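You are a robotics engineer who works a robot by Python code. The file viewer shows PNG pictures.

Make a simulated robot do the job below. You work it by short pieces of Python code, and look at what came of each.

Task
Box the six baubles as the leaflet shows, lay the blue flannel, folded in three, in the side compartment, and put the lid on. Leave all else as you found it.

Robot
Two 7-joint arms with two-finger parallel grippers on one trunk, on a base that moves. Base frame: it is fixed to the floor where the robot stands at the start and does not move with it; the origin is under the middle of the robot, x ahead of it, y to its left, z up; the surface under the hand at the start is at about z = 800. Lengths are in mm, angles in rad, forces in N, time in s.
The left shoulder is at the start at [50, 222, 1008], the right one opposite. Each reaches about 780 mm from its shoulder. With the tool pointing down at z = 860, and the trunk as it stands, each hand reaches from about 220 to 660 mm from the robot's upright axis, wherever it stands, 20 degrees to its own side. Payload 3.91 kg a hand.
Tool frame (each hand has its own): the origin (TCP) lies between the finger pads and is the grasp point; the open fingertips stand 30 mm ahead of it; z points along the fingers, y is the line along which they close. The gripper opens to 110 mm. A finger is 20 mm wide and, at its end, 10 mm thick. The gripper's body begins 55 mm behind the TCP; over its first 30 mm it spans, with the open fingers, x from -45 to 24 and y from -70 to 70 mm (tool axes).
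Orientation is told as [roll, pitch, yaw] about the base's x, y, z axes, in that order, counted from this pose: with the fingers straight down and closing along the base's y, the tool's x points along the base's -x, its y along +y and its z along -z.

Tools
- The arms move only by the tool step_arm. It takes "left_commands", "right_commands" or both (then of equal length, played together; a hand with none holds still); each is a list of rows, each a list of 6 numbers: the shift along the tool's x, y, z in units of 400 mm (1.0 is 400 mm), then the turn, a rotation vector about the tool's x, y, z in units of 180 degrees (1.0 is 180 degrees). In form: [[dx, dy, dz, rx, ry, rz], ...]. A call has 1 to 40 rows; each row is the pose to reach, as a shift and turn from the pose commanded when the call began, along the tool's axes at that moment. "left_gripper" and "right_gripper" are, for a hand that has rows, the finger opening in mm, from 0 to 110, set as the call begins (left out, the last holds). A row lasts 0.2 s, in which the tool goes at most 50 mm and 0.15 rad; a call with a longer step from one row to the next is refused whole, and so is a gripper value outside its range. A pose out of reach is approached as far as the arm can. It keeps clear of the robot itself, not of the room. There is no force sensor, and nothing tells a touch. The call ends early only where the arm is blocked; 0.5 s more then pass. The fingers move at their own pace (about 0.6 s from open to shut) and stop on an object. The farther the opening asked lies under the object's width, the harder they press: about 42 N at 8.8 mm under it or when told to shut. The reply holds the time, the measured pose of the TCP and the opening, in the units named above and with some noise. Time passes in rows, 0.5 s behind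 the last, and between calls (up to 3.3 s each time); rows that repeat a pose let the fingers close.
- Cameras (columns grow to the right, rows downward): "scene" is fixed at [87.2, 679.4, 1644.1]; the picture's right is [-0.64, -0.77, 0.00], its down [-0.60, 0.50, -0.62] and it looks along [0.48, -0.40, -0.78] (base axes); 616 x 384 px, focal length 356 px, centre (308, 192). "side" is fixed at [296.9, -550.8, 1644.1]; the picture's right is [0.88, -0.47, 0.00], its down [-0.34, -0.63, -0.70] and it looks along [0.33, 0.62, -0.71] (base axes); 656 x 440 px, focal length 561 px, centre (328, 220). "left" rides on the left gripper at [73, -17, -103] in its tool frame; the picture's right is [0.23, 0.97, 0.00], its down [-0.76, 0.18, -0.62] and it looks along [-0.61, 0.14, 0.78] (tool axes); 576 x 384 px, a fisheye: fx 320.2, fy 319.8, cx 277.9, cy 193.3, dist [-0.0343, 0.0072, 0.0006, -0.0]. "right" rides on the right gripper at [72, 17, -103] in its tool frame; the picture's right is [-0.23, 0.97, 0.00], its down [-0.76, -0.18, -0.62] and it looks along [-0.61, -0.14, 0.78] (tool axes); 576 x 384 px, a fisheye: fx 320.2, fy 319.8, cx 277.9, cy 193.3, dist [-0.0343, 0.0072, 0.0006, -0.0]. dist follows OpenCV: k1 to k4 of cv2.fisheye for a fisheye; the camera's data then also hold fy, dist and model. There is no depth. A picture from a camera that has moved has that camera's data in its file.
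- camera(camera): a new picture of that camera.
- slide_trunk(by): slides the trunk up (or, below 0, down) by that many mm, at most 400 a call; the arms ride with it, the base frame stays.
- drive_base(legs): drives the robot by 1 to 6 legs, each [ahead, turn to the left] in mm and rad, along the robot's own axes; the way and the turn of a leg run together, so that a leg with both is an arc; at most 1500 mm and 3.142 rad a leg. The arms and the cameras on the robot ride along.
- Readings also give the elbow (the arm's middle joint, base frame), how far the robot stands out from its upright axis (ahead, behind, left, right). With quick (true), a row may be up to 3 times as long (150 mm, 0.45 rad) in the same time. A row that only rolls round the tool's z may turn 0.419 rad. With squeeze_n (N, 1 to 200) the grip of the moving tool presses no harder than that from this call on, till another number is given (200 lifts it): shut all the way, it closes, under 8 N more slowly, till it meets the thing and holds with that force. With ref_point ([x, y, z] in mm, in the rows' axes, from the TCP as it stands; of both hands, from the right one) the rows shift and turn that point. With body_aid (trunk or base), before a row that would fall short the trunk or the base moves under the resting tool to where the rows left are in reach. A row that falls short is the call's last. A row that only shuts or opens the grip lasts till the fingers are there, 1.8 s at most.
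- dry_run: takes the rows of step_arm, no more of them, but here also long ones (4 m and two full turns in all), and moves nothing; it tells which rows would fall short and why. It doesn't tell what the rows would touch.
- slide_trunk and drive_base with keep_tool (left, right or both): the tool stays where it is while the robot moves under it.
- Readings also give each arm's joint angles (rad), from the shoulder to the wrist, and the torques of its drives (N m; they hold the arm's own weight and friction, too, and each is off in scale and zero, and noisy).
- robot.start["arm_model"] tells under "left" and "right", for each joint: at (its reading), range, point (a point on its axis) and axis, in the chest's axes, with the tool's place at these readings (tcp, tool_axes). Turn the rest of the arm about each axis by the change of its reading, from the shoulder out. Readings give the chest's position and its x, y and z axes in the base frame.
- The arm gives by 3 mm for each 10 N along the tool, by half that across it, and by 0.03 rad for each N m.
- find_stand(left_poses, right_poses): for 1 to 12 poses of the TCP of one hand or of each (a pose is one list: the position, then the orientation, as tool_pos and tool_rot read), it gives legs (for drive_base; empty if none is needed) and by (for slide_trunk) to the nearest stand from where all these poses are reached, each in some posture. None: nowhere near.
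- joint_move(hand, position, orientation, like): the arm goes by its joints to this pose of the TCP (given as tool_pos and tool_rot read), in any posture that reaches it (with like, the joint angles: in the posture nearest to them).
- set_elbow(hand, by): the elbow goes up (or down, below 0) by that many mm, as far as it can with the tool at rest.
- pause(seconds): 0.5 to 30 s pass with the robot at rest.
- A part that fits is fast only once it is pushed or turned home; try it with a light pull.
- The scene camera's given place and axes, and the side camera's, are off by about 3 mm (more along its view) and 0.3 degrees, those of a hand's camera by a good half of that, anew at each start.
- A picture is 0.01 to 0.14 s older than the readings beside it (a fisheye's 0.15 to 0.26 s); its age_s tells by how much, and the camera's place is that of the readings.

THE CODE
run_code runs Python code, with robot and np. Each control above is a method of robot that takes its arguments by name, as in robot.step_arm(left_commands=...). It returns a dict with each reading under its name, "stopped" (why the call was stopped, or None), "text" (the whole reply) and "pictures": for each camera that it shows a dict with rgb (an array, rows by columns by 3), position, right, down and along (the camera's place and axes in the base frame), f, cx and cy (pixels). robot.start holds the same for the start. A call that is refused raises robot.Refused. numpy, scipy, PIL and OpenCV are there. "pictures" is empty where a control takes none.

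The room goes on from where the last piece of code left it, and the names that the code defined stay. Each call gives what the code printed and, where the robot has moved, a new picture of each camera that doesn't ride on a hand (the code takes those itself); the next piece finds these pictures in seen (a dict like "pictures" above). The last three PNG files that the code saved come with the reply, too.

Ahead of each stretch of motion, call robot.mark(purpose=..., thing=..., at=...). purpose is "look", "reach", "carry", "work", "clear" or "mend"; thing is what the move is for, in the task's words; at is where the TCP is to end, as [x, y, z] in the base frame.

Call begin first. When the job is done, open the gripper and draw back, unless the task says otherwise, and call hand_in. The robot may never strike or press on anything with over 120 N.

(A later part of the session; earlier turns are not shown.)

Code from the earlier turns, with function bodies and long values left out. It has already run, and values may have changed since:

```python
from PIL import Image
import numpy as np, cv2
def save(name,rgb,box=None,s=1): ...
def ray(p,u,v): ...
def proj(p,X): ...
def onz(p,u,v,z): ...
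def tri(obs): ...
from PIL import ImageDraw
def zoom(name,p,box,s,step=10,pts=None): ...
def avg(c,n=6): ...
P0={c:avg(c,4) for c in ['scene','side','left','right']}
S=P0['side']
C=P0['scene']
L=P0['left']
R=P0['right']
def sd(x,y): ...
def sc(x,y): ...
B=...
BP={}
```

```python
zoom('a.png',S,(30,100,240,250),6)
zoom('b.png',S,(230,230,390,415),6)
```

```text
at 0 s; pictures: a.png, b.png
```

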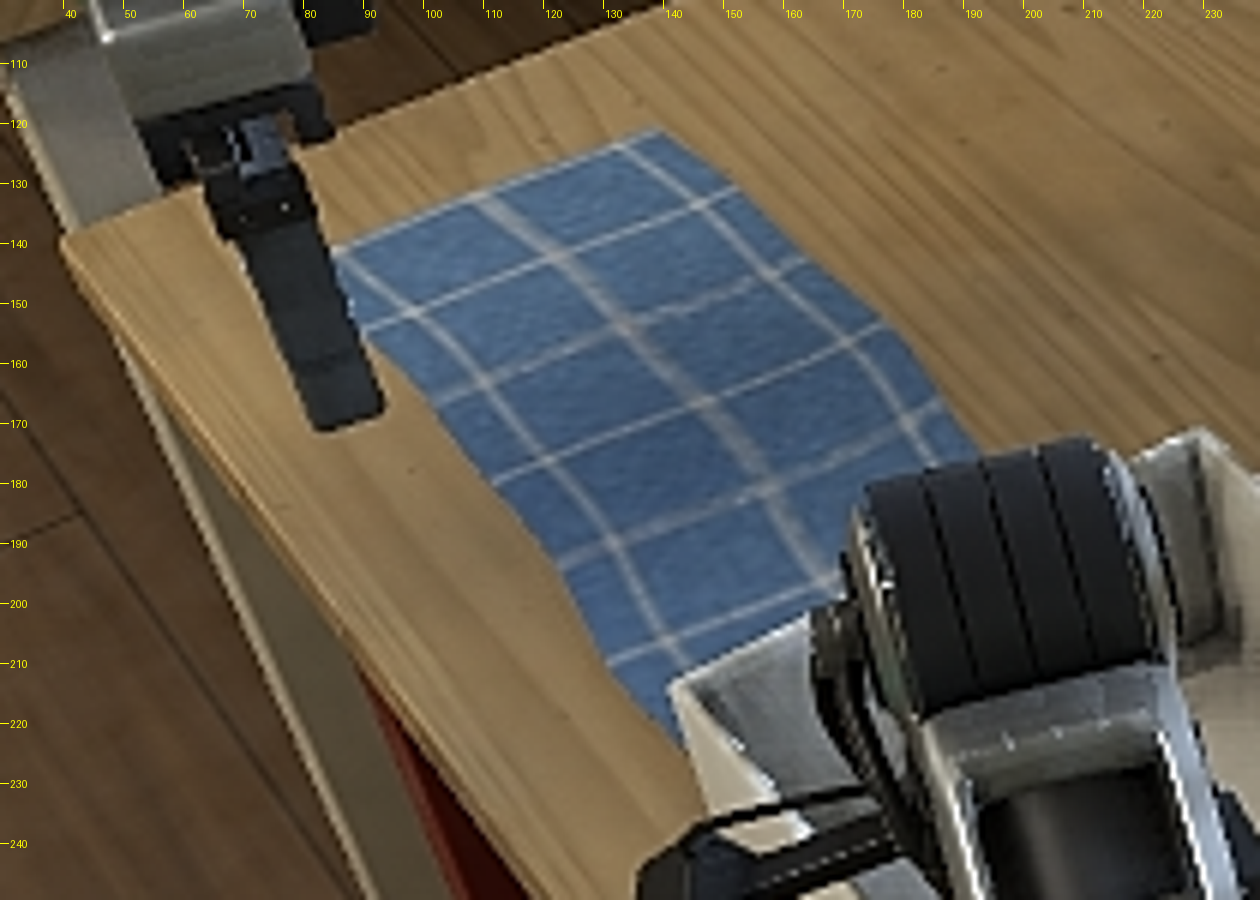

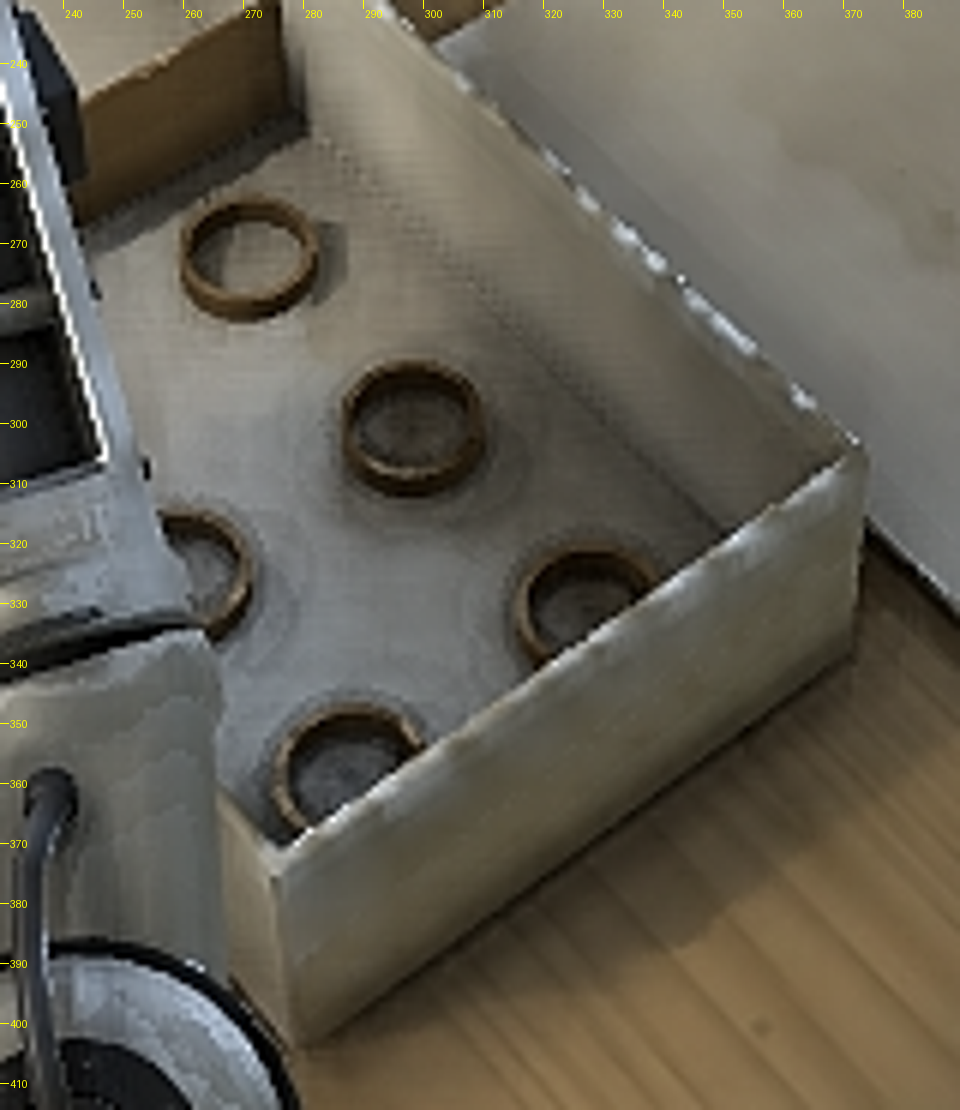

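```python
from scipy.optimize import least_squares
from scipy.spatial.transform import Rotation as Rot
def Z(b,s): return lambda x,y:(b[0]+x/s-.5,b[1]+y/s-.5)
Lb=Z((230,70),4);La=Z((0,60),5);Cb=Z((180,225),6);Ca=Z((275,70),6);Sa=Z((30,100),6);Sb=Z((230,230),6);Rc=Z((80,0),3);Sc=Z((290,185),4);Sd=Z((130,160),4)
O={}
def add(cam,f,d):
    for k,v in d.items(): O.setdefault(k,[]).append((cam,)+f(*v))
add('left',Lb,{'1n':(297,169),'1m':(256,337),'1f':(247,489),'2n':(487,207),'2m':(440,366),'2f':(411,506),'3n':(668,226),'3f':(565,522),'4n':(820,246),'4m':(768,389),'5n':(959,258),'5m':(903,396),'5f':(841,523),'0n':(111,98),'0f':(88,526),'6f':(950,545),'tc':(1280,93)})
add('scene',Cb,{'1f':(641,162),'1m':(752,242),'1n':(848,336),'2f':(541,252),'2m':(647,331),'2n':(741,432),'3f':(437,343),'3m':(539,434),'3n':(644,542),'4f':(338,454),'4m':(437,558),'4n':(541,660),'5f':(229,571),'5m':(329,683),'5n':(437,795),'0f':(688,57),'0n':(963,268),'6f':(91,680)})
add('side',Sa,{'5f':(700,203),'5m':(555,257),'5n':(415,312),'4f':(772,274),'4m':(623,323),'4n':(485,383),'3f':(847,341),'3m':(704,402),'3n':(548,460),'2f':(906,424),'2m':(767,487),'2n':(615,545),'1n':(668,640),'1m':(822,583),'6f':(657,128),'tc':(62,237),'A':(668,686),'B':(1203,427)})
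add('left',La,{'A':(903,273),'Ab':(1005,113),'lab1':(356,191)})
add('scene',Ca,{'B':(165,762),'C':(680,268),'Ab':(512,1108),'lidFL':(41,445),'lidFR':(492,77),'lidNR':(768,202),'knob':(426,278),'divF':(388,604),'f3':(688,462)})
add('side',Sb,{'C':(866,447),'D':(274,875),'Db':(302,1050),'f1':(250,253),'f2':(414,420),'f3':(588,607)})
add('side',Sc,{'lidFL':(325,48),'lidFR':(1021,590),'lidNR':(705,872),'knob':(491,354)})
add('side',Sd,{'divF':(585,277)})
add('right',Rc,{'D':(52,587),'Db':(172,402),'f3':(505,686),'f2':(732,610),'f1':(968,530),'lab1':(1155,112)})
for k,(a,b) in B.items(): O[k]=[('side',)+a,('scene',)+b]
O['card1']=[('side',)+sd(343,815),('scene',)+sc(1020,645)]
cams=['scene','side','left','right']
def adj(p,d):
    q=dict(p); q['position']=p['position']+d[:3]; Rm=Rot.from_rotvec(d[3:]).as_matrix()
    for k in ['right','down','along']: q[k]=Rm@p[k]
    return q
keys=list(O)
X0=np.array([tri([(P0[c],u,v) for c,u,v in O[k]])[0] for k in keys])
def res(x):
    cs={c:adj(P0[c],x[6*i:6*i+6]) for i,c in enumerate(cams)}
    X=x[24:].reshape(-1,3); r=[]
    for k,Xk in zip(keys,X):
        for c,u,v in O[k]: r+=list((proj(cs[c],Xk)-(u,v))/0.5)
    for i,c in enumerate(cams):
        f=1 if i<2 else .6
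        r+=list(x[6*i:6*i+3]/(3*f))+list(x[6*i+3:6*i+6]/(0.005*f))
    return np.array(r)
sol=least_squares(res,np.r_[np.zeros(24),X0.ravel()],loss='soft_l1',x_scale=np.r_[[1,1,1,.002,.002,.002]*4,np.ones(X0.size)])
D={c:sol.x[6*i:6*i+6] for i,c in enumerate(cams)}
PA={c:adj(P0[c],D[c]) for c in cams}
for c in cams: print(c,D[c].round(4))
XX=dict(zip(keys,sol.x[24:].reshape(-1,3)))
for k in keys: print(k,XX[k].round(1),[np.round(proj(PA[c],XX[k])-(u,v),1).tolist() for c,u,v in O[k]])
```

```text
scene [ 1.9945e+00 -1.2383e+00 -1.5692e+00  1.6000e-03  2.7000e-03 -1.5000e-03]
side [-0.9385 -1.2367  0.4821 -0.0013  0.     -0.005 ]
left [ 1.4915e+00  3.3340e+00 -2.3590e-01  1.2000e-03  3.0000e-04  4.2000e-03]
right [-2.328e+00 -8.386e-01  5.930e-01 -8.000e-04 -1.800e-03  3.200e-03]
1n [359.2 407.7 799.4] [[0.0, -0.1], [-0.1, -0.1], [0.0, -0.0]]
1m [418.1 410.7 800.4] [[0.1, -0.4], [0.1, -0.2], [0.4, -0.6]]
1f [479.7 423.8 800. ] [[-0.0, 0.0], [0.0, 0.0]]
2n [356.4 468.2 798.7] [[0.1, -0.2], [0.1, -0.2], [0.3, -0.1]]
2m [414.8 472.  800.4] [[-0.3, -0.1], [-0.2, 0.2], [-0.1, -0.3]]
2f [473.5 482.9 799.4] [[0.1, -0.3], [0.2, -0.2], [0.3, -0.3]]
3n [345.7 527.4 799.7] [[-0.2, 0.0], [-0.1, 0.2], [-0.2, -0.1]]
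3f [467.7 541.9 799.6] [[-0.0, 0.0], [-0.0, 0.0], [-0.1, 0.0]]
4n [335.8 584.8 799.1] [[0.0, 0.0], [-0.0, -0.0], [-0.0, 0.0]]
4m [392.9 592.8 800.5] [[0.3, 0.1], [0.2, -0.1], [0.1, 0.4]]
5n [321.8 642.7 799.1] [[0.1, -0.0], [-0.1, -0.1], [-0.0, 0.1]]
5m [380.5 651.3 799.4] [[0.1, -0.0], [0.1, 0.0], [0.2, -0.0]]
5f [441.8 658.3 799.4] [[0.1, 0.1], [0.0, -0.0], [-0.0, 0.2]]
0n [350.  349.4 799. ] [[-0.0, 0.1], [0.1, 0.2]]
0f [509.6 373.1 799.2] [[0.1, -0.1], [-0.0, -0.2]]
6f [440.3 720.2 799.1] [[-0.1, 0.1], [-0.1, -0.0], [-0.2, 0.1]]
tc [205.1 754.6 803.1] [[-0.1, 0.4], [-0.5, 0.4]]
3m [408.  532.4 799.5] [[0.1, 0.1], [0.1, -0.1]]
4f [454.6 599.7 798.3] [[-0.0, -0.0], [-0.0, 0.0]]
A [346.8 282.4 891.7] [[0.1, -0.1], [-0.0, -0.1]]
B [541.4 318.2 892.1] [[-0.2, 0.2], [-0.3, -0.3]]
Ab [345.5 282.6 805.8] [[-0.0, 0.1], [0.1, 0.2]]
lab1 [378.6 136.4 855.5] [[0.1, 11.7], [-0.1, -0.3]]
C [ 623.  -109.5  893.8] [[-0.5, -0.7], [-0.2, 0.2]]
lidFL [807.1 188.7 807.6] [[0.1, 0.1], [0.1, -0.1]]
lidFR [ 893.2 -251.7  805.7] [[-0.0, -0.0], [-0.0, 0.0]]
lidNR [ 688.9 -289.9  805.9] [[0.1, 0.1], [0.0, -0.0]]
knob [748.4 -49.4 835.9] [[0.1, 0.2], [0.1, -0.1]]
divF [566.8 154.8 857.1] [[-0.1, -0.1], [-0.1, 0.1]]
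f3 [559.2 -69.5 811. ] [[0.0, 1.5], [0.1, -0.4], [-0.2, -0.0]]
D [ 428.8 -147.   890.5] [[0.2, -0.2], [-0.1, -0.1]]
Db [ 427.7 -147.2  796.6] [[-1.1, 0.6], [0.2, 0.5]]
f1 [528.   99.5 807.8] [[-0.0, 0.3], [0.1, 0.1]]
f2 [544.4  15.4 807.9] [[-0.1, 0.4], [0.1, 0.1]]
blue1 [729.1 399.7 838.1] [[-0.0, 0.0], [-0.0, -0.0]]
red1 [815.6 399.5 836.9] [[0.0, -0.0], [0.0, 0.1]]
blue2 [901.2 398.3 838.4] [[-0.0, 0.0], [-0.0, -0.0]]
gold1 [728.8 313.2 837.7] [[0.1, -0.1], [0.1, 0.1]]
red2 [815.  312.5 837.5] [[0.1, -0.1], [0.1, 0.1]]
gold2 [901.3 311.7 838. ] [[0.0, -0.1], [0.1, 0.1]]
card1 [679.5 267.4 800.2] [[-0.0, 0.0], [-0.0, -0.0]]
at 0 s; pictures: none, as the robot has not moved
```

```python
S,C,L,R=PA['side'],PA['scene'],PA['left'],PA['right']
print('legs',onz(L,375,22,0),onz(L,55,37,0),onz(L,446,36,0),onz(S,142,330,0),onz(S,153,324,0),onz(C,428,218,0))
print('table corners',onz(C,54,244,799),onz(C,352,41,799),onz(C,489,117,799),onz(S,276,49,799), onz(C,312,384,799), onz(S,40,140,799))
zoom('a.png',C,(400,130,616,384),4,20)
zoom('b.png',S,(0,280,260,440),4,20)
def top(p,z,x0,x1,y0,y1,s=1.0):
    xs=np.arange(x1,x0,-1/s); ys=np.arange(y1,y0,-1/s)
    G=np.stack(list(np.meshgrid(xs,ys,indexing='ij'))+[np.full((len(xs),len(ys)),z)],-1)
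    uv=proj(p,G.reshape(-1,3)).reshape(len(xs),len(ys),2).astype(np.float32)
    im=Image.fromarray(cv2.remap(p['rgb'],uv[...,0],uv[...,1],cv2.INTER_CUBIC))
    d=ImageDraw.Draw(im); st=100 if s<1.5 else 20
    for x in range(int(np.ceil(x0/st))*st,int(x1),st): d.line([(0,(x1-x)*s),(8,(x1-x)*s)],fill=(255,255,0)); d.text((10,(x1-x)*s-5),str(x),fill=(255,255,0))
    for y in range(int(np.ceil(y0/st))*st,int(y1),st): d.line([((y1-y)*s,0),((y1-y)*s,8)],fill=(255,255,0)); d.text(((y1-y)*s+2,8),str(y),fill=(255,255,0))
    return im
top(C,799,150,1150,-600,900,0.8).save('c.png')
for k in ['blue1','blue2','gold2']:
    print(k,robot.find_stand(left_poses=[list(XX[k])+[0,0,0],[560,-70,835,0,0,0]]))
```

```text
legs [263.62487601 710.18647847   0.        ] [ 514.10873684 -536.58816794    0.        ] [ 204.3216665  1003.38242042    0.        ] [254.45510339 706.82081351   0.        ] [294.74307228 712.77010473   0.        ] [ 5.08114644e+02 -5.49736425e+02 -2.27373675e-13]
table corners [903.74707897 890.61499235 799.        ] [1137.21279609 -467.64676258  799.        ] [ 439.57162152 -476.59332427  799.        ] [903.19925645 886.84782405 799.        ] [195.96636384 576.44007737 799.        ] [205.70677695 757.3868556  799.        ]
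blue1 {'stopped': None, 'text': 'legs: [[0.0, 0.464], [167.7, 0.0], [0.0, -0.988]]\nby: -100.0', 'legs': [[0.0, 0.464], [167.7, 0.0], [0.0, -0.988]], 'by': -100.0, 'pictures': {}}
blue2 {'stopped': None, 'text': 'legs: [[0.0, 0.983], [270.4, 0.0], [0.0, -2.03]]\nby: -100.0', 'legs': [[0.0, 0.983], [270.4, 0.0], [0.0, -2.03]], 'by': -100.0, 'pictures': {}}
gold2 {'stopped': None, 'text': 'legs: [[0.0, 0.785], [212.1, 0.0], [0.0, -1.833]]\nby: -100.0', 'legs': [[0.0, 0.785], [212.1, 0.0], [0.0, -1.833]], 'by': -100.0, 'pictures': {}}
at 0 s; pictures: scene, side, a.png, b.png, c.png
```

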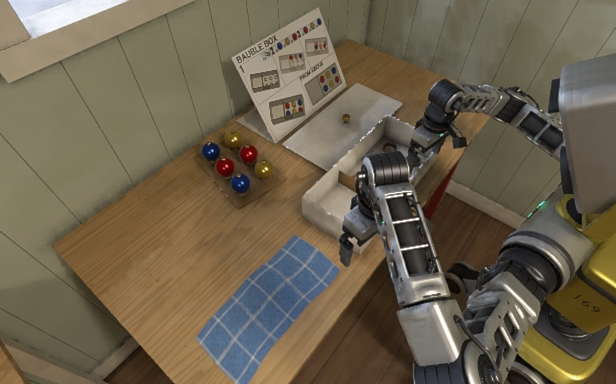

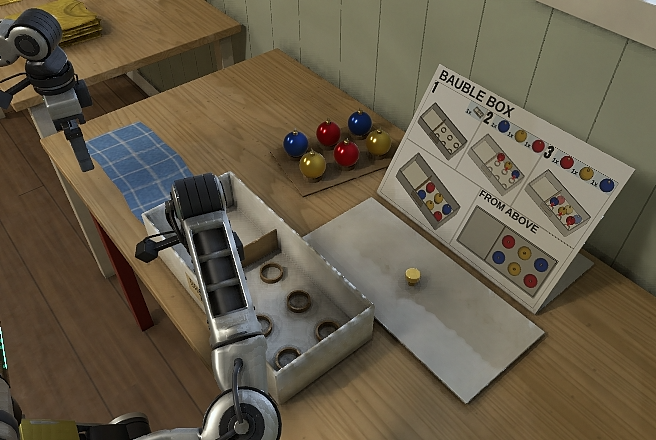

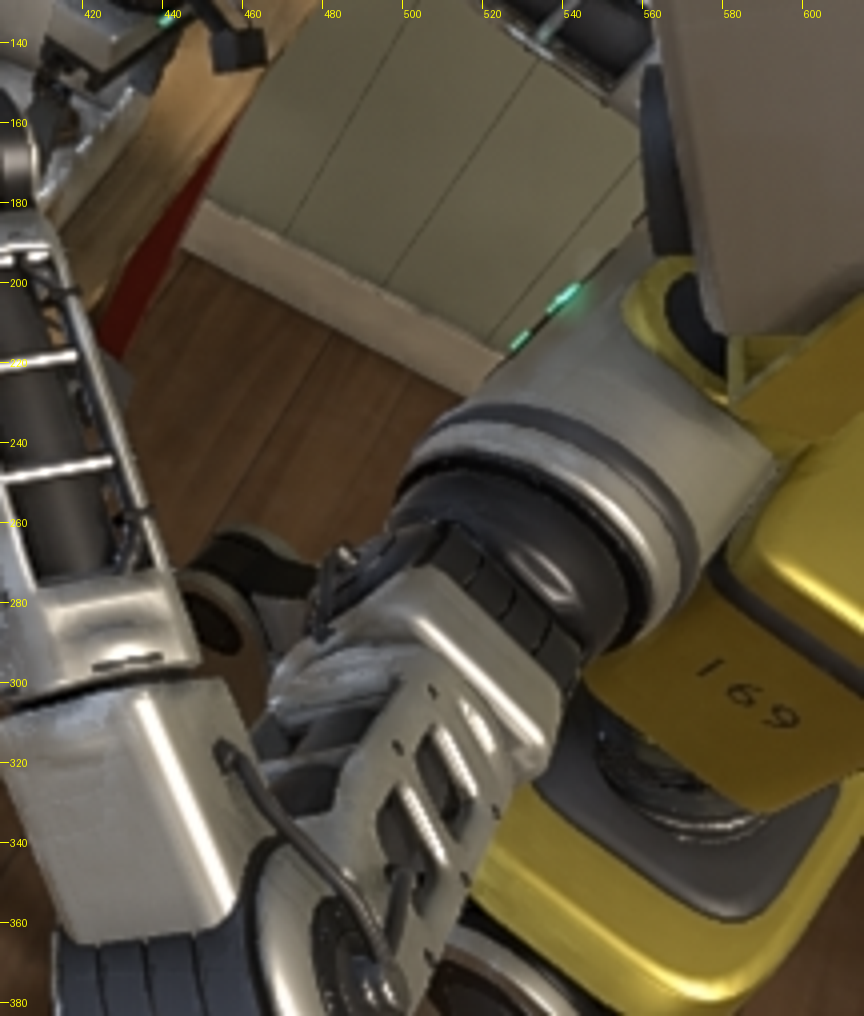

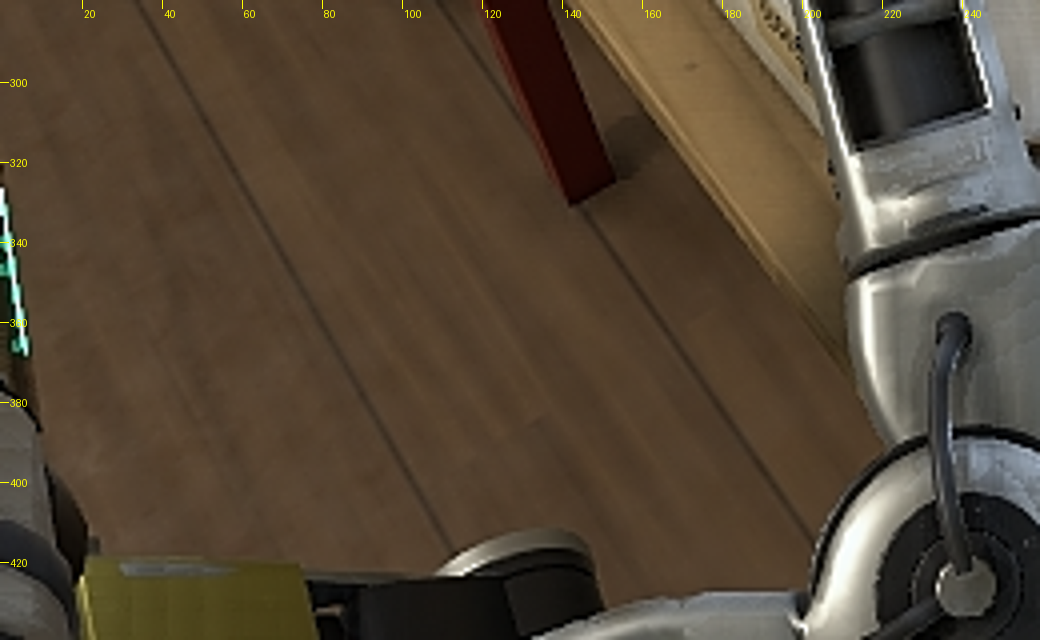

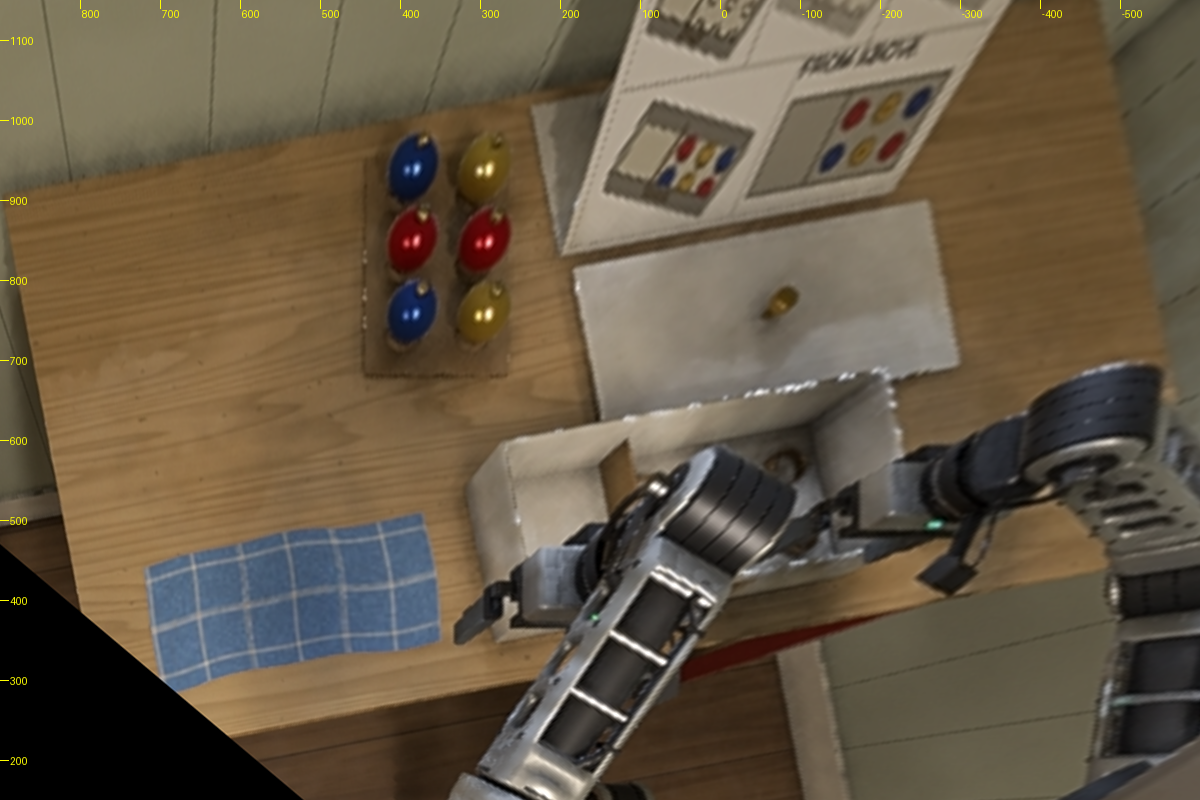

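```python
AM=robot.start['arm_model']
def fk(h,q,full=False):
    m=AM[h]; T=np.eye(4); pts=[]
    for i in range(7):
        p=np.array(m['point'][i]);a=np.array(m['axis'][i]);a/=np.linalg.norm(a)
        pts.append(T[:3,:3]@p+T[:3,3])
        Rm=Rot.from_rotvec(a*(q[i]-m['at'][i])).as_matrix()
        A=np.eye(4);A[:3,:3]=Rm;A[:3,3]=p-Rm@p;T=T@A
    pos=T[:3,:3]@np.array(m['tcp'])+T[:3,3]; Rm=T[:3,:3]@np.array(m['tool_axes']).T
    return (pos,Rm,np.array(pts)) if full else (pos,Rm)
q=np.array(AM['left']['at'])
for e in [0.035,0.2,0.4,0.6,0.8,1.0,2.0,2.5]:
    q[3]=e; _,_,pts=fk('left',q,True); print(e,np.linalg.norm(pts[5]-pts[1]).round(1))
# trunk plate corners
for y in [60,80,100,120,140]:
    out=[]
    for uv in [(546,297.5),(590.5,333),(616,322)]:
        o,d=ray(C,*uv); out.append((o+d*(y-o[1])/d[1]).round())
    print(y,out)
print('base', [onz(C,*uv,z).round() for uv,z in [((578,383),330),((519,351),330),((445,285),100),((460,262),180),((520,378),100)]],onz(S,135,414,180).round())
R0=np.diag([-1.,1,-1])
def Rrpy(r,p,y): return Rot.from_euler('xyz',[r,p,y]).as_matrix()@R0
for yaw in [0,-0.6,0.6]:
  poses=[list(XX[k]+[0,0,15])+[0,0,yaw] for k in ['blue1','blue2','gold2']]+[[560,-70,848,0,0,yaw],[445,84,848,0,0,yaw],[445,84,980,0,0,yaw],[901,398,930,0,0,yaw]]
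  print(yaw,robot.find_stand(left_poses=poses)['text'])
```

```text
0.035 586.2
0.2 586.7
0.4 581.9
0.6 571.3
0.8 555.0
1.0 533.2
2.0 350.2
2.5 222.8
60 [array([-22.,  60., 856.]), array([-123.,   60.,  853.]), array([-126.,   60.,  930.])]
80 [array([-18.,  80., 882.]), array([-116.,   80.,  878.]), array([-119.,   80.,  953.])]
100 [array([-14., 100., 907.]), array([-109.,  100.,  904.]), array([-112.,  100.,  976.])]
120 [array([-11., 120., 932.]), array([-103.,  120.,  929.]), array([-105.,  120.,  999.])]
140 [array([ -7., 140., 958.]), array([-96., 140., 955.]), array([ -98.,  140., 1022.])]
base [array([-309., -154.,  330.]), array([-131.,  -97.,  330.]), array([ 200., -237.,  100.]), array([ 217., -333.,  180.]), array([-224., -144.,  100.])] [168. 312. 180.]
0 legs: None
by: None
-0.6 legs: None
by: None
0.6 legs: None
by: None
at 0 s; pictures: scene, side
```

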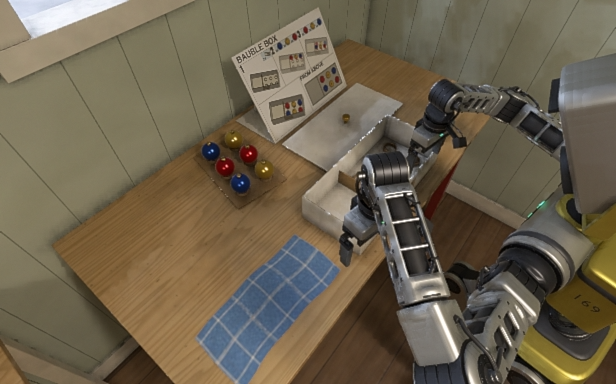

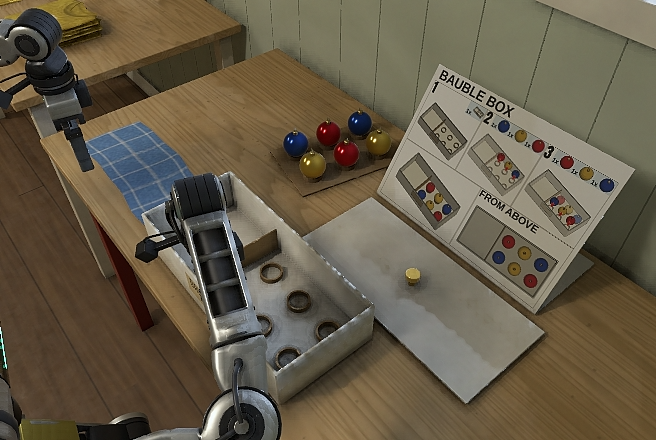

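```python
for y in [0,50,100,150,200,250,300]:
    out=[]
    for uv in [(578,383),(519,351),(580,341),(586,358),(533,325),(520,378)]:
        o,d=ray(C,*uv); out.append((o+d*(y-o[1])/d[1]).round().astype(int).tolist())
    print(y,out)
def stand(r):
    if r['legs'] is None: return None
    x,y,h=1.1,-2.3,0.004
    for a,t in r['legs']:
        x+=a*np.cos(h+t/2);y+=a*np.sin(h+t/2);h+=t
    return round(x),round(y),round(np.degrees(h)),r['by'],'edge',round(342.6-(x*.982+y*.187))
for p in [[901,398,853],[901,398,930],[901,398,1000],[950,398,853],[980,398,853],[1000,398,853],[1000,0,853],[1050,0,853],[1080,0,853]]:
    print(p,stand(robot.find_stand(left_poses=[p+[0,0,0]])),stand(robot.find_stand(right_poses=[p+[0,0,0]])))
g=C['rgb'].astype(float)/255
zoom('a.png',(g**0.6*255).astype(np.uint8),(430,40,616,384),3,20)
```

```text
0 [[-235, 0, 573], [-103, 0, 494], [-149, 0, 726], [-188, 0, 686], [-66, 0, 650], [-169, 0, 370]]
50 [[-211, 50, 652], [-89, 50, 579], [-132, 50, 793], [-168, 50, 756], [-55, 50, 723], [-150, 50, 464]]
100 [[-187, 100, 731], [-75, 100, 664], [-114, 100, 861], [-147, 100, 827], [-44, 100, 796], [-131, 100, 558]]
150 [[-163, 150, 809], [-61, 150, 748], [-97, 150, 929], [-127, 150, 897], [-32, 150, 869], [-112, 150, 651]]
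200 [[-140, 200, 888], [-46, 200, 833], [-79, 200, 996], [-106, 200, 968], [-21, 200, 942], [-93, 200, 745]]
250 [[-116, 250, 967], [-32, 250, 918], [-61, 250, 1064], [-86, 250, 1039], [-9, 250, 1016], [-74, 250, 839]]
300 [[-92, 300, 1046], [-18, 300, 1002], [-44, 300, 1131], [-65, 300, 1109], [2, 300, 1089], [-55, 300, 933]]
[901, 398, 853] None None
[901, 398, 930] None None
[901, 398, 1000] None None
[950, 398, 853] None None
[980, 398, 853] None None
[1000, 398, 853] None None
[1000, 0, 853] None None
[1050, 0, 853] None None
[1080, 0, 853] None None
at 0 s; pictures: scene, side, a.png
```

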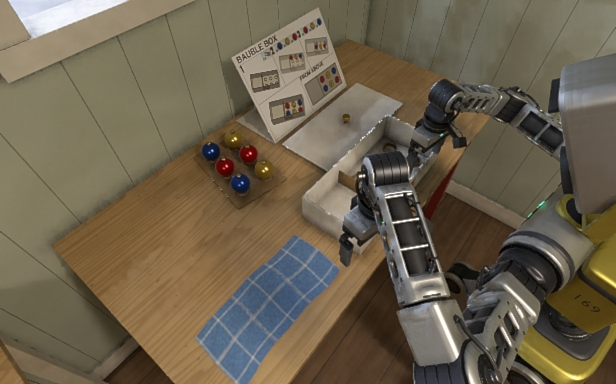

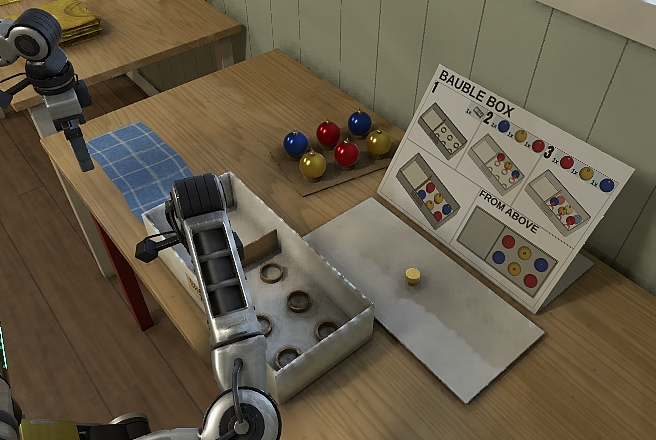

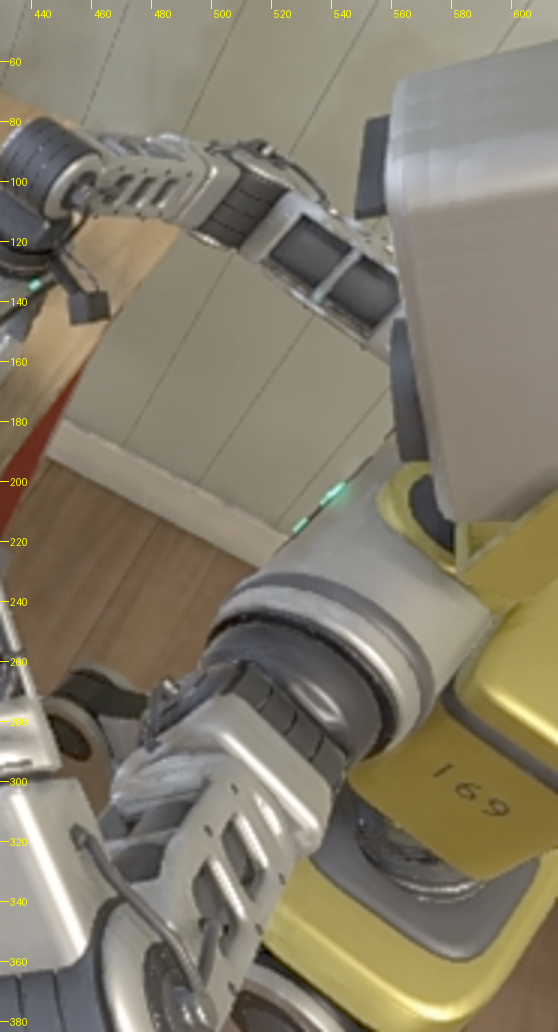

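```python
import time
t=time.time()
for p in [[901,398,838,0,0,0],[901,398,850,0,0,0],[901,398,850,0,-0.2,0],[901,398,850,0,-0.35,0],[901,398,850,0,-0.5,0],[901,398,850,0,-0.7,0],[815,398,850,0,0,0],[860,398,850,0,0,0],[880,398,850,0,0,0],[901,312,850,0,0,0],[901,398,930,0,-0.35,0],[900,0,850,0,0,0],[950,0,850,0,0,0],[850,0,1000,0,0,0],[900,0,1100,0,0,0]]:
    print(p,stand(robot.find_stand(left_poses=[[float(a) for a in p]])))
print(time.time()-t)
```

```text
[901, 398, 838, 0, 0, 0] (150, 223, -60, -100.0, 'edge', 153)
[901, 398, 850, 0, 0, 0] None
[901, 398, 850, 0, -0.2, 0] (150, 223, -60, -100.0, 'edge', 153)
[901, 398, 850, 0, -0.35, 0] (150, 223, -60, -100.0, 'edge', 153)
[901, 398, 850, 0, -0.5, 0] (150, 223, -60, -100.0, 'edge', 153)
[901, 398, 850, 0, -0.7, 0] (150, 223, -30, -100.0, 'edge', 153)
[815, 398, 850, 0, 0, 0] (150, 223, -60, -100.0, 'edge', 153)
[860, 398, 850, 0, 0, 0] (150, 223, -60, -100.0, 'edge', 153)
[880, 398, 850, 0, 0, 0] (150, 223, -60, -100.0, 'edge', 153)
[901, 312, 850, 0, 0, 0] (150, 223, -60, -100.0, 'edge', 153)
[901, 398, 930, 0, -0.35, 0] (150, 223, -60, -100.0, 'edge', 153)
[900, 0, 850, 0, 0, 0] (227, -151, -60, -100.0, 'edge', 148)
[950, 0, 850, 0, 0, 0] (227, -151, -60, -100.0, 'edge', 148)
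[850, 0, 1000, 0, 0, 0] (151, -77, -60, 200.0, 'edge', 208)
[900, 0, 1100, 0, 0, 0] (151, -77, -60, 200.0, 'edge', 208)
9.207871913909912
at 0 s; pictures: scene, side
```

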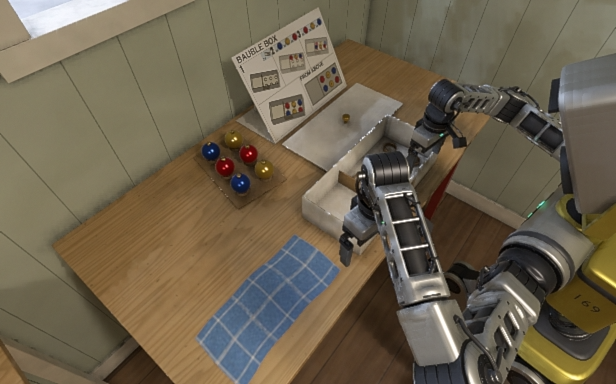

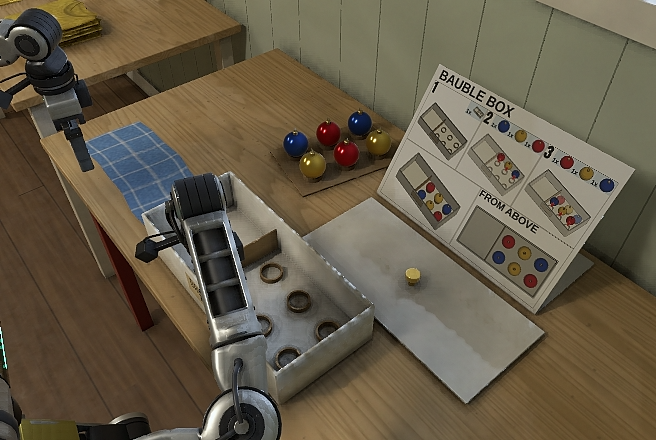

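```python
for p in [[950,0,900],[950,0,950],[950,0,1000],[950,0,1100],[980,0,850],[980,0,900],[980,0,950],[930,0,950],[900,398,950],[880,398,950],[860,398,950],[880,398,1050],[860,398,1050],[840,398,1050]]:
    print(p,stand(robot.find_stand(left_poses=[[float(a) for a in p]+[0,0,0]])))
```

```text
[950, 0, 900] (227, -151, -60, -100.0, 'edge', 148)
[950, 0, 950] None
[950, 0, 1000] None
[950, 0, 1100] None
[980, 0, 850] None
[980, 0, 900] None
[980, 0, 950] None
[930, 0, 950] (227, -151, -60, -100.0, 'edge', 148)
[900, 398, 950] None
[880, 398, 950] None
[860, 398, 950] (150, 223, -60, -100.0, 'edge', 153)
[880, 398, 1050] None
[860, 398, 1050] None
[840, 398, 1050] (75, 298, -60, 200.0, 'edge', 213)
at 0 s; pictures: scene, side
```

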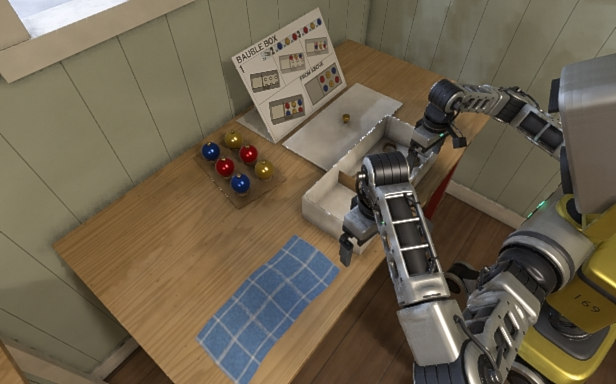

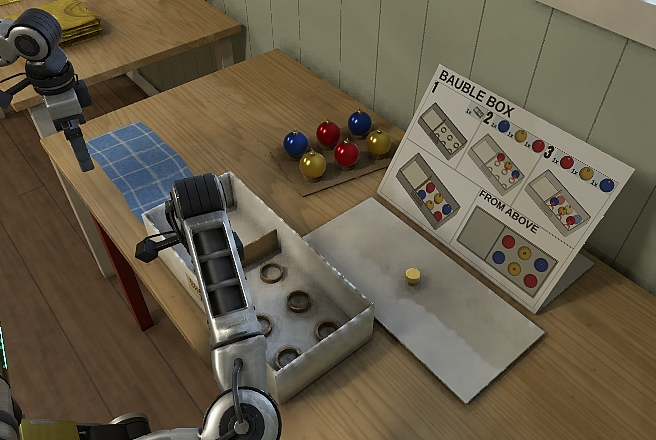

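```python
for p in [[640,398,850],[680,398,850],[720,398,850],[750,398,850],[780,398,850],[800,398,850],[700,0,850],[740,0,850],[780,0,850],[820,0,850],[860,0,850],[780,0,950],[820,0,950],[860,0,950],[900,0,1000],[920,0,1100]]:
    print(p,stand(robot.find_stand(left_poses=[[float(a) for a in p]+[0,0,0]])))
for p in [[640,0,850],[680,0,850],[720,0,850],[740,0,850],[760,0,850],[780,0,850],[740,0,1100],[780,0,1100]]:
    p=np.array(p,float)
    print('both',p,stand(robot.find_stand(left_poses=[list(p+[-40,200,0])+[0,0,0]],right_poses=[list(p+[40,-200,0])+[0,0,0]])))
```

```text
[640, 398, 850] (151, 73, 0, 0.0, 'edge', 181)
[680, 398, 850] (151, -2, -15, 0.0, 'edge', 195)
[720, 398, 850] (226, 73, 0, -100.0, 'edge', 107)
[750, 398, 850] (151, 148, -30, -100.0, 'edge', 167)
[780, 398, 850] (151, 148, -60, -100.0, 'edge', 167)
[800, 398, 850] (150, 223, -60, -100.0, 'edge', 153)
[700, 0, 850] (227, -151, 0, 0.0, 'edge', 148)
[740, 0, 850] (227, -151, 0, 0.0, 'edge', 148)
[780, 0, 850] (227, -151, -15, -100.0, 'edge', 148)
[820, 0, 850] (227, -151, -30, -100.0, 'edge', 148)
[860, 0, 850] (227, -151, -60, -100.0, 'edge', 148)
[780, 0, 950] (227, -301, -15, 100.0, 'edge', 176)
[820, 0, 950] (151, -77, -60, 0.0, 'edge', 208)
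[860, 0, 950] (151, -77, -60, 100.0, 'edge', 208)
[900, 0, 1000] (151, -77, -60, 200.0, 'edge', 208)
[920, 0, 1100] (151, -2, -90, 200.0, 'edge', 195)
both [640.   0. 850.] (151, -2, 15, 0.0, 'edge', 195)
both [680.   0. 850.] (226, -1, 0, -100.0, 'edge', 121)
both [720.   0. 850.] (226, -76, 15, 0.0, 'edge', 134)
both [740.   0. 850.] (226, -76, 15, 0.0, 'edge', 134)
both [760.   0. 850.] (302, -226, 15, -100.0, 'edge', 88)
both [780.   0. 850.] (302, -226, 15, -100.0, 'edge', 88)
both [ 740.    0. 1100.] (226, -76, 15, 200.0, 'edge', 134)
both [ 780.    0. 1100.] (226, -76, 15, 200.0, 'edge', 134)
at 0 s; pictures: scene, side
```

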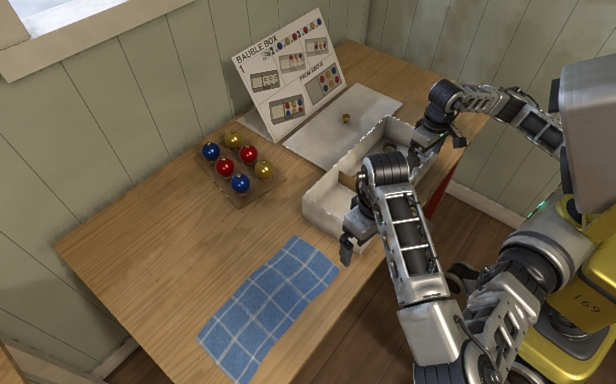

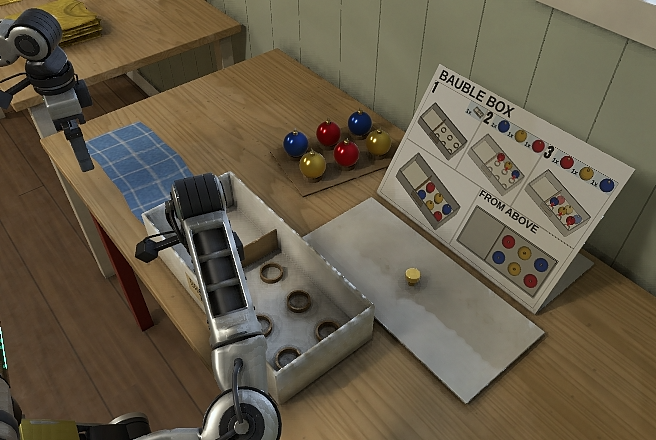

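```python
print('wall',onz(C,446,191,0).round(),onz(C,519,229,0).round())
def Rz(a): return Rot.from_rotvec([0,0,a]).as_matrix()
def Ry(a): return Rot.from_rotvec([0,a,0]).as_matrix()
def Rtool(yaw,pitch=0): return Rz(yaw)@Ry(-pitch)@R0   # pitch>0: fingers lean away from the camera side
def ik(h,pos,Rm,q0,base,cz=1008):
    Bm=Rz(base[2]); p=Bm.T@(np.array(pos,float)-[base[0],base[1],cz]); Rr=Bm.T@Rm
    rg=np.array(AM[h]['range'])
    def f(q):
        a,b=fk(h,q); return np.r_[a-p,300*Rot.from_matrix(b@Rr.T).as_rotvec(),2*(q-q0)]
    s=least_squares(f,np.clip(q0,rg[:,0]+.01,rg[:,1]-.01),bounds=(rg[:,0],rg[:,1]))
    _,_,pts=fk(h,s.x,True)
    return s.x,np.linalg.norm(s.fun[:6]),Bm@pts[3]+[base[0],base[1],cz]
dg=np.radians
base=(95,237,dg(-64))
q=np.array(AM['left']['at'])
for p,y,t in [((729,400,930),-45,0),((729,400,853),-45,0),((560,-70,850),-34,0),((815,400,853),-45,0),((476,-86,850),-34,0),((901,312,853),-10,12),((901,312,940),-10,12),((901,398,853),0,12),((901,398,940),0,12),((445,84,950),-34,12),((445,84,850),-34,12)]:
    q,e,el=ik('left',p,Rtool(dg(y),dg(t)),q,base); print(p,q.round(2),round(e,1),el.round())
```

```text
wall [ 560. -785.    0.] [ 144. -870.    0.]
(729, 400, 930) [ 0.81  2.33 -1.11  1.58  2.07 -1.45 -0.33] 0.0 [ 463.  509. 1146.]
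(729, 400, 853) [ 0.85  2.27 -1.31  1.64  2.01 -1.24 -0.31] 0.0 [ 476.  511. 1128.]
(560, -70, 850) [ 1.5   0.92 -1.36  1.61  1.53 -1.72  1.2 ] 0.0 [605. 212. 998.]
(815, 400, 853) [ 1.53  1.9  -1.42  1.16  1.54 -1.67 -0.41] 0.0 [ 541.  486. 1014.]
(476, -86, 850) [ 1.57  0.79 -1.46  1.74  1.58 -1.68  1.47] 0.0 [ 593.  176. 1009.]
(901, 312, 853) [ 1.58  1.6  -1.44  0.88  1.44 -1.47  0.22] 0.1 [ 590.  410. 1011.]
(901, 312, 940) [ 1.85  1.49 -1.29  0.76  1.14 -1.75  0.13] 0.0 [ 599.  383. 1025.]
(901, 398, 853) [ 1.77  1.69 -1.56  0.78  1.37 -1.49  0.2 ] 0.0 [ 577.  435. 1005.]
(901, 398, 940) [ 2.03  1.56 -1.32  0.65  0.96 -1.77  0.08] 0.0 [ 592.  403. 1022.]
(445, 84, 950) [ 2.03  1.2  -1.46  2.42  1.88 -1.83  1.77] 0.1 [ 609.  306. 1066.]
(445, 84, 850) [ 1.76  1.24 -1.63  2.51  1.52 -1.64  1.79] 8.9 [ 614.  308. 1029.]
at 0 s; pictures: none, as the robot has not moved
```

```python
robot.mark(purpose="reach",thing="baubles",at=[539,143,1045])
r=robot.drive_base(legs=[[133,0],[0,-1.40],[-252,0],[0,0.28]])
print(r['text'])
last=r
```

```text
time_s: 7.3
left_tool_pos: [531.3, 159.7, 1045.6]
left_tool_rot: [0.001, 0.0, -1.087]
left_grip_width: 109.8
left_joint angles: [0.208, 2.072, 0.309, 1.976, 2.251, -1.806, 0.517]
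left_joint torques: [4.27, 7.81, 4.41, -4.11, 0.06, -0.07, -0.1]
left_elbow: [523.5, 436.1, 1155.8]
right_tool_pos: [269.9, -109.6, 950.4]
right_tool_rot: [0.0, 0.002, -1.087]
right_grip_width: 110.4
right_joint angles: [1.59, 0.182, -1.15, 1.597, -1.539, 1.993, -1.716]
right_joint torques: [12.44, -0.85, 5.47, -0.14, 0.0, -0.1, 0.16]
right_elbow: [14.2, -178.1, 1021.8]
trunk travel left (down, up): [-250.0, 232.0]
robot x, y, heading: [84.0, 244.7, -1.091]
stands out: [448.0, 293.0, 554.0, 321.0]
chest position: [82.5, 247.8, 1008.0]
chest axes: [[0.4652, -0.8852, 0.0], [0.8852, 0.4652, -0.0001], [0.0001, 0.0, 1.0]]
at 7 s; pictures: scene, side
```

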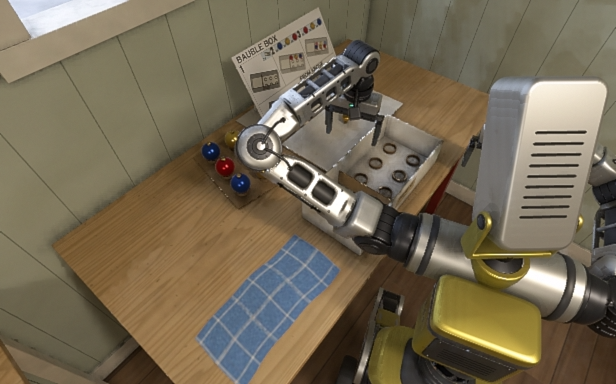

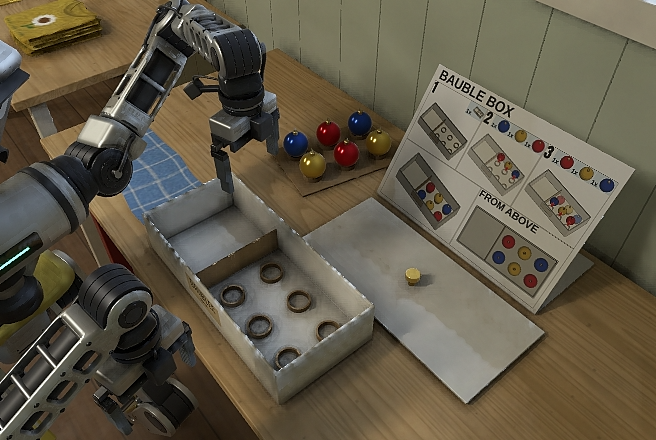

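```python
P1={c:avg(c,4) for c in ['scene','side','left','right']}
zoom('a.png',P1['left'],(0,0,576,384),2,20)
zoom('b.png',P1['right'],(0,0,576,384),2,20)
zoom('c.png',P1['scene'],(330,100,450,220),8)
```

```text
at 7 s; pictures: a.png, b.png, c.png
```

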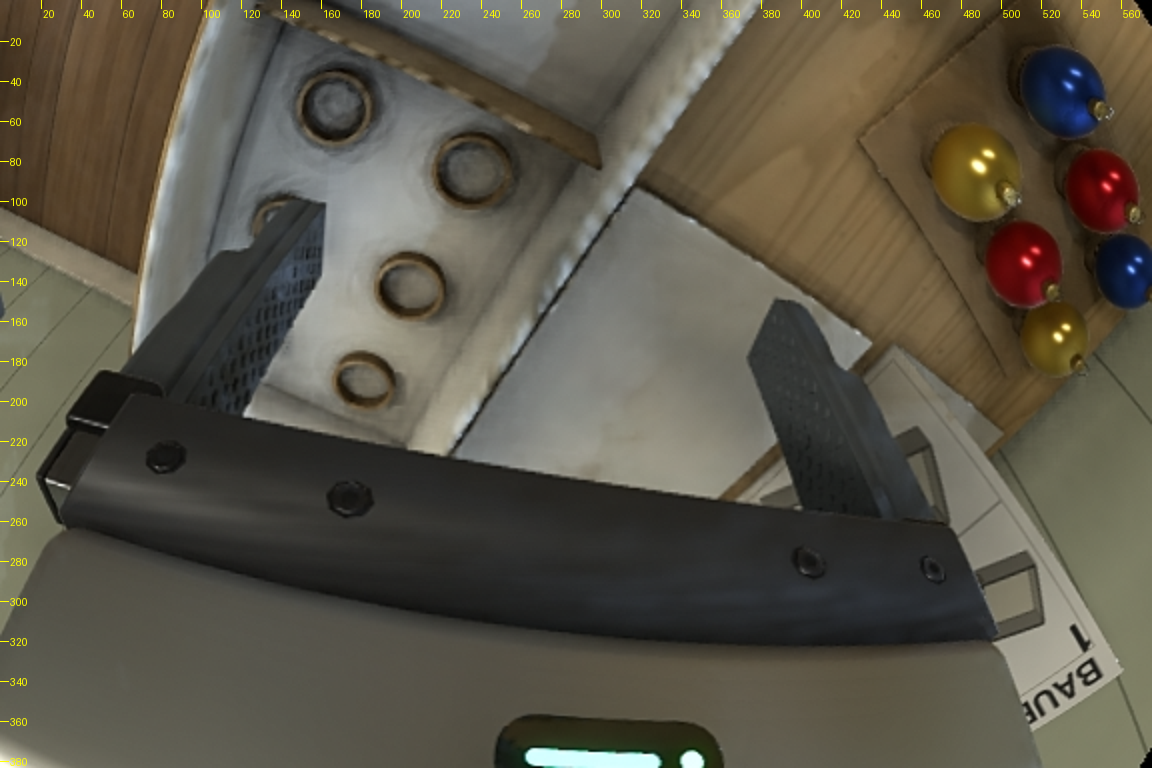

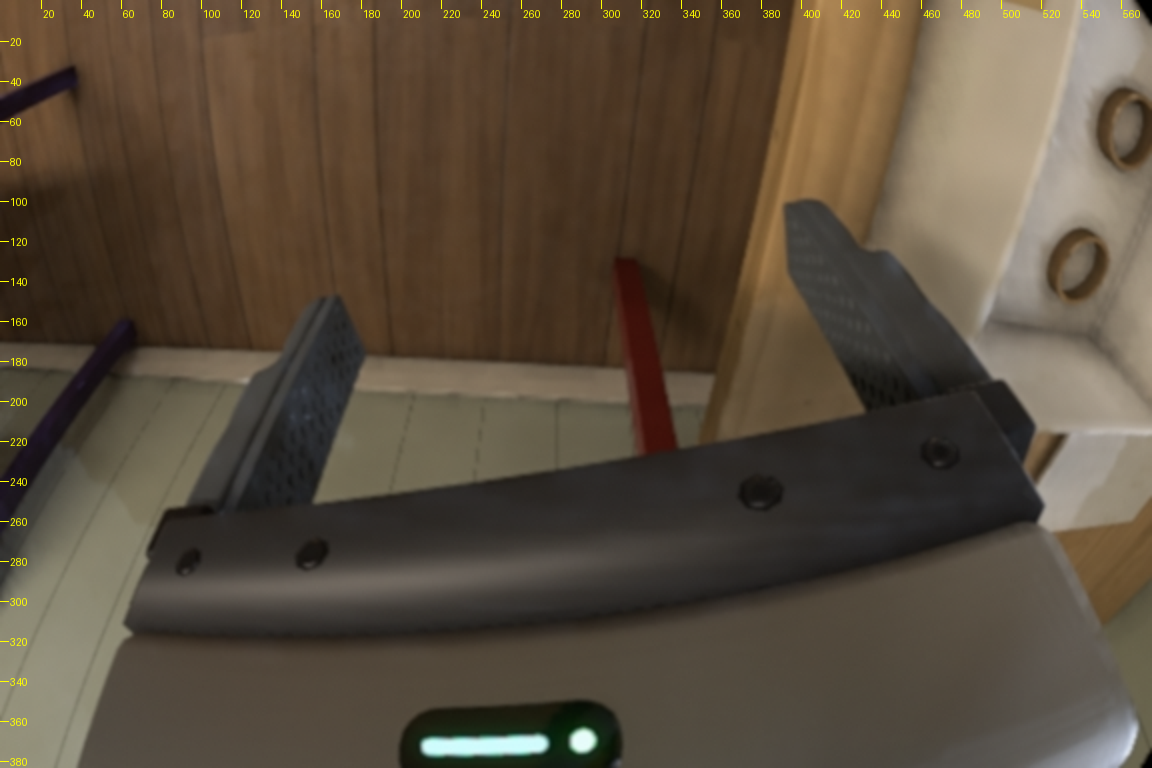

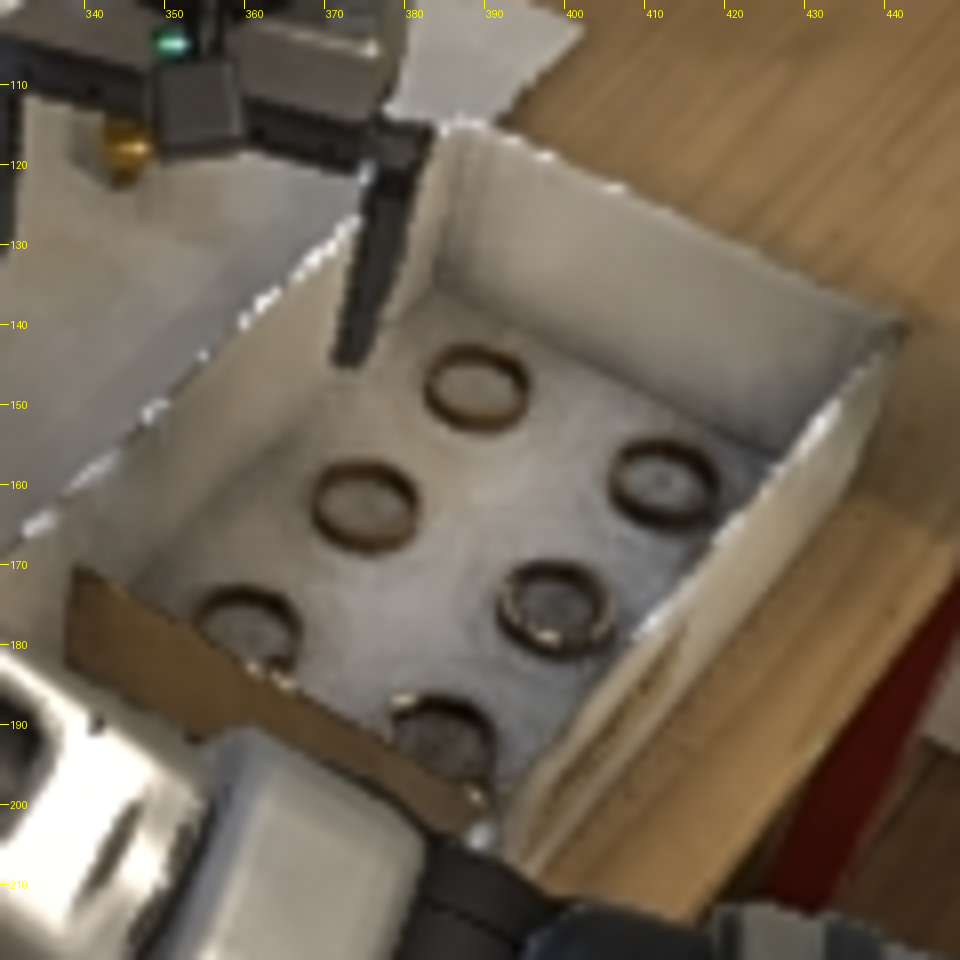

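```python
zoom('a.png',P1['left'],(420,10,576,200),6)
zoom('b.png',P1['left'],(110,0,320,220),5)
zoom('c.png',P1['side'],(180,220,380,410),6)
```

```text
at 7 s; pictures: a.png, b.png, c.png
```

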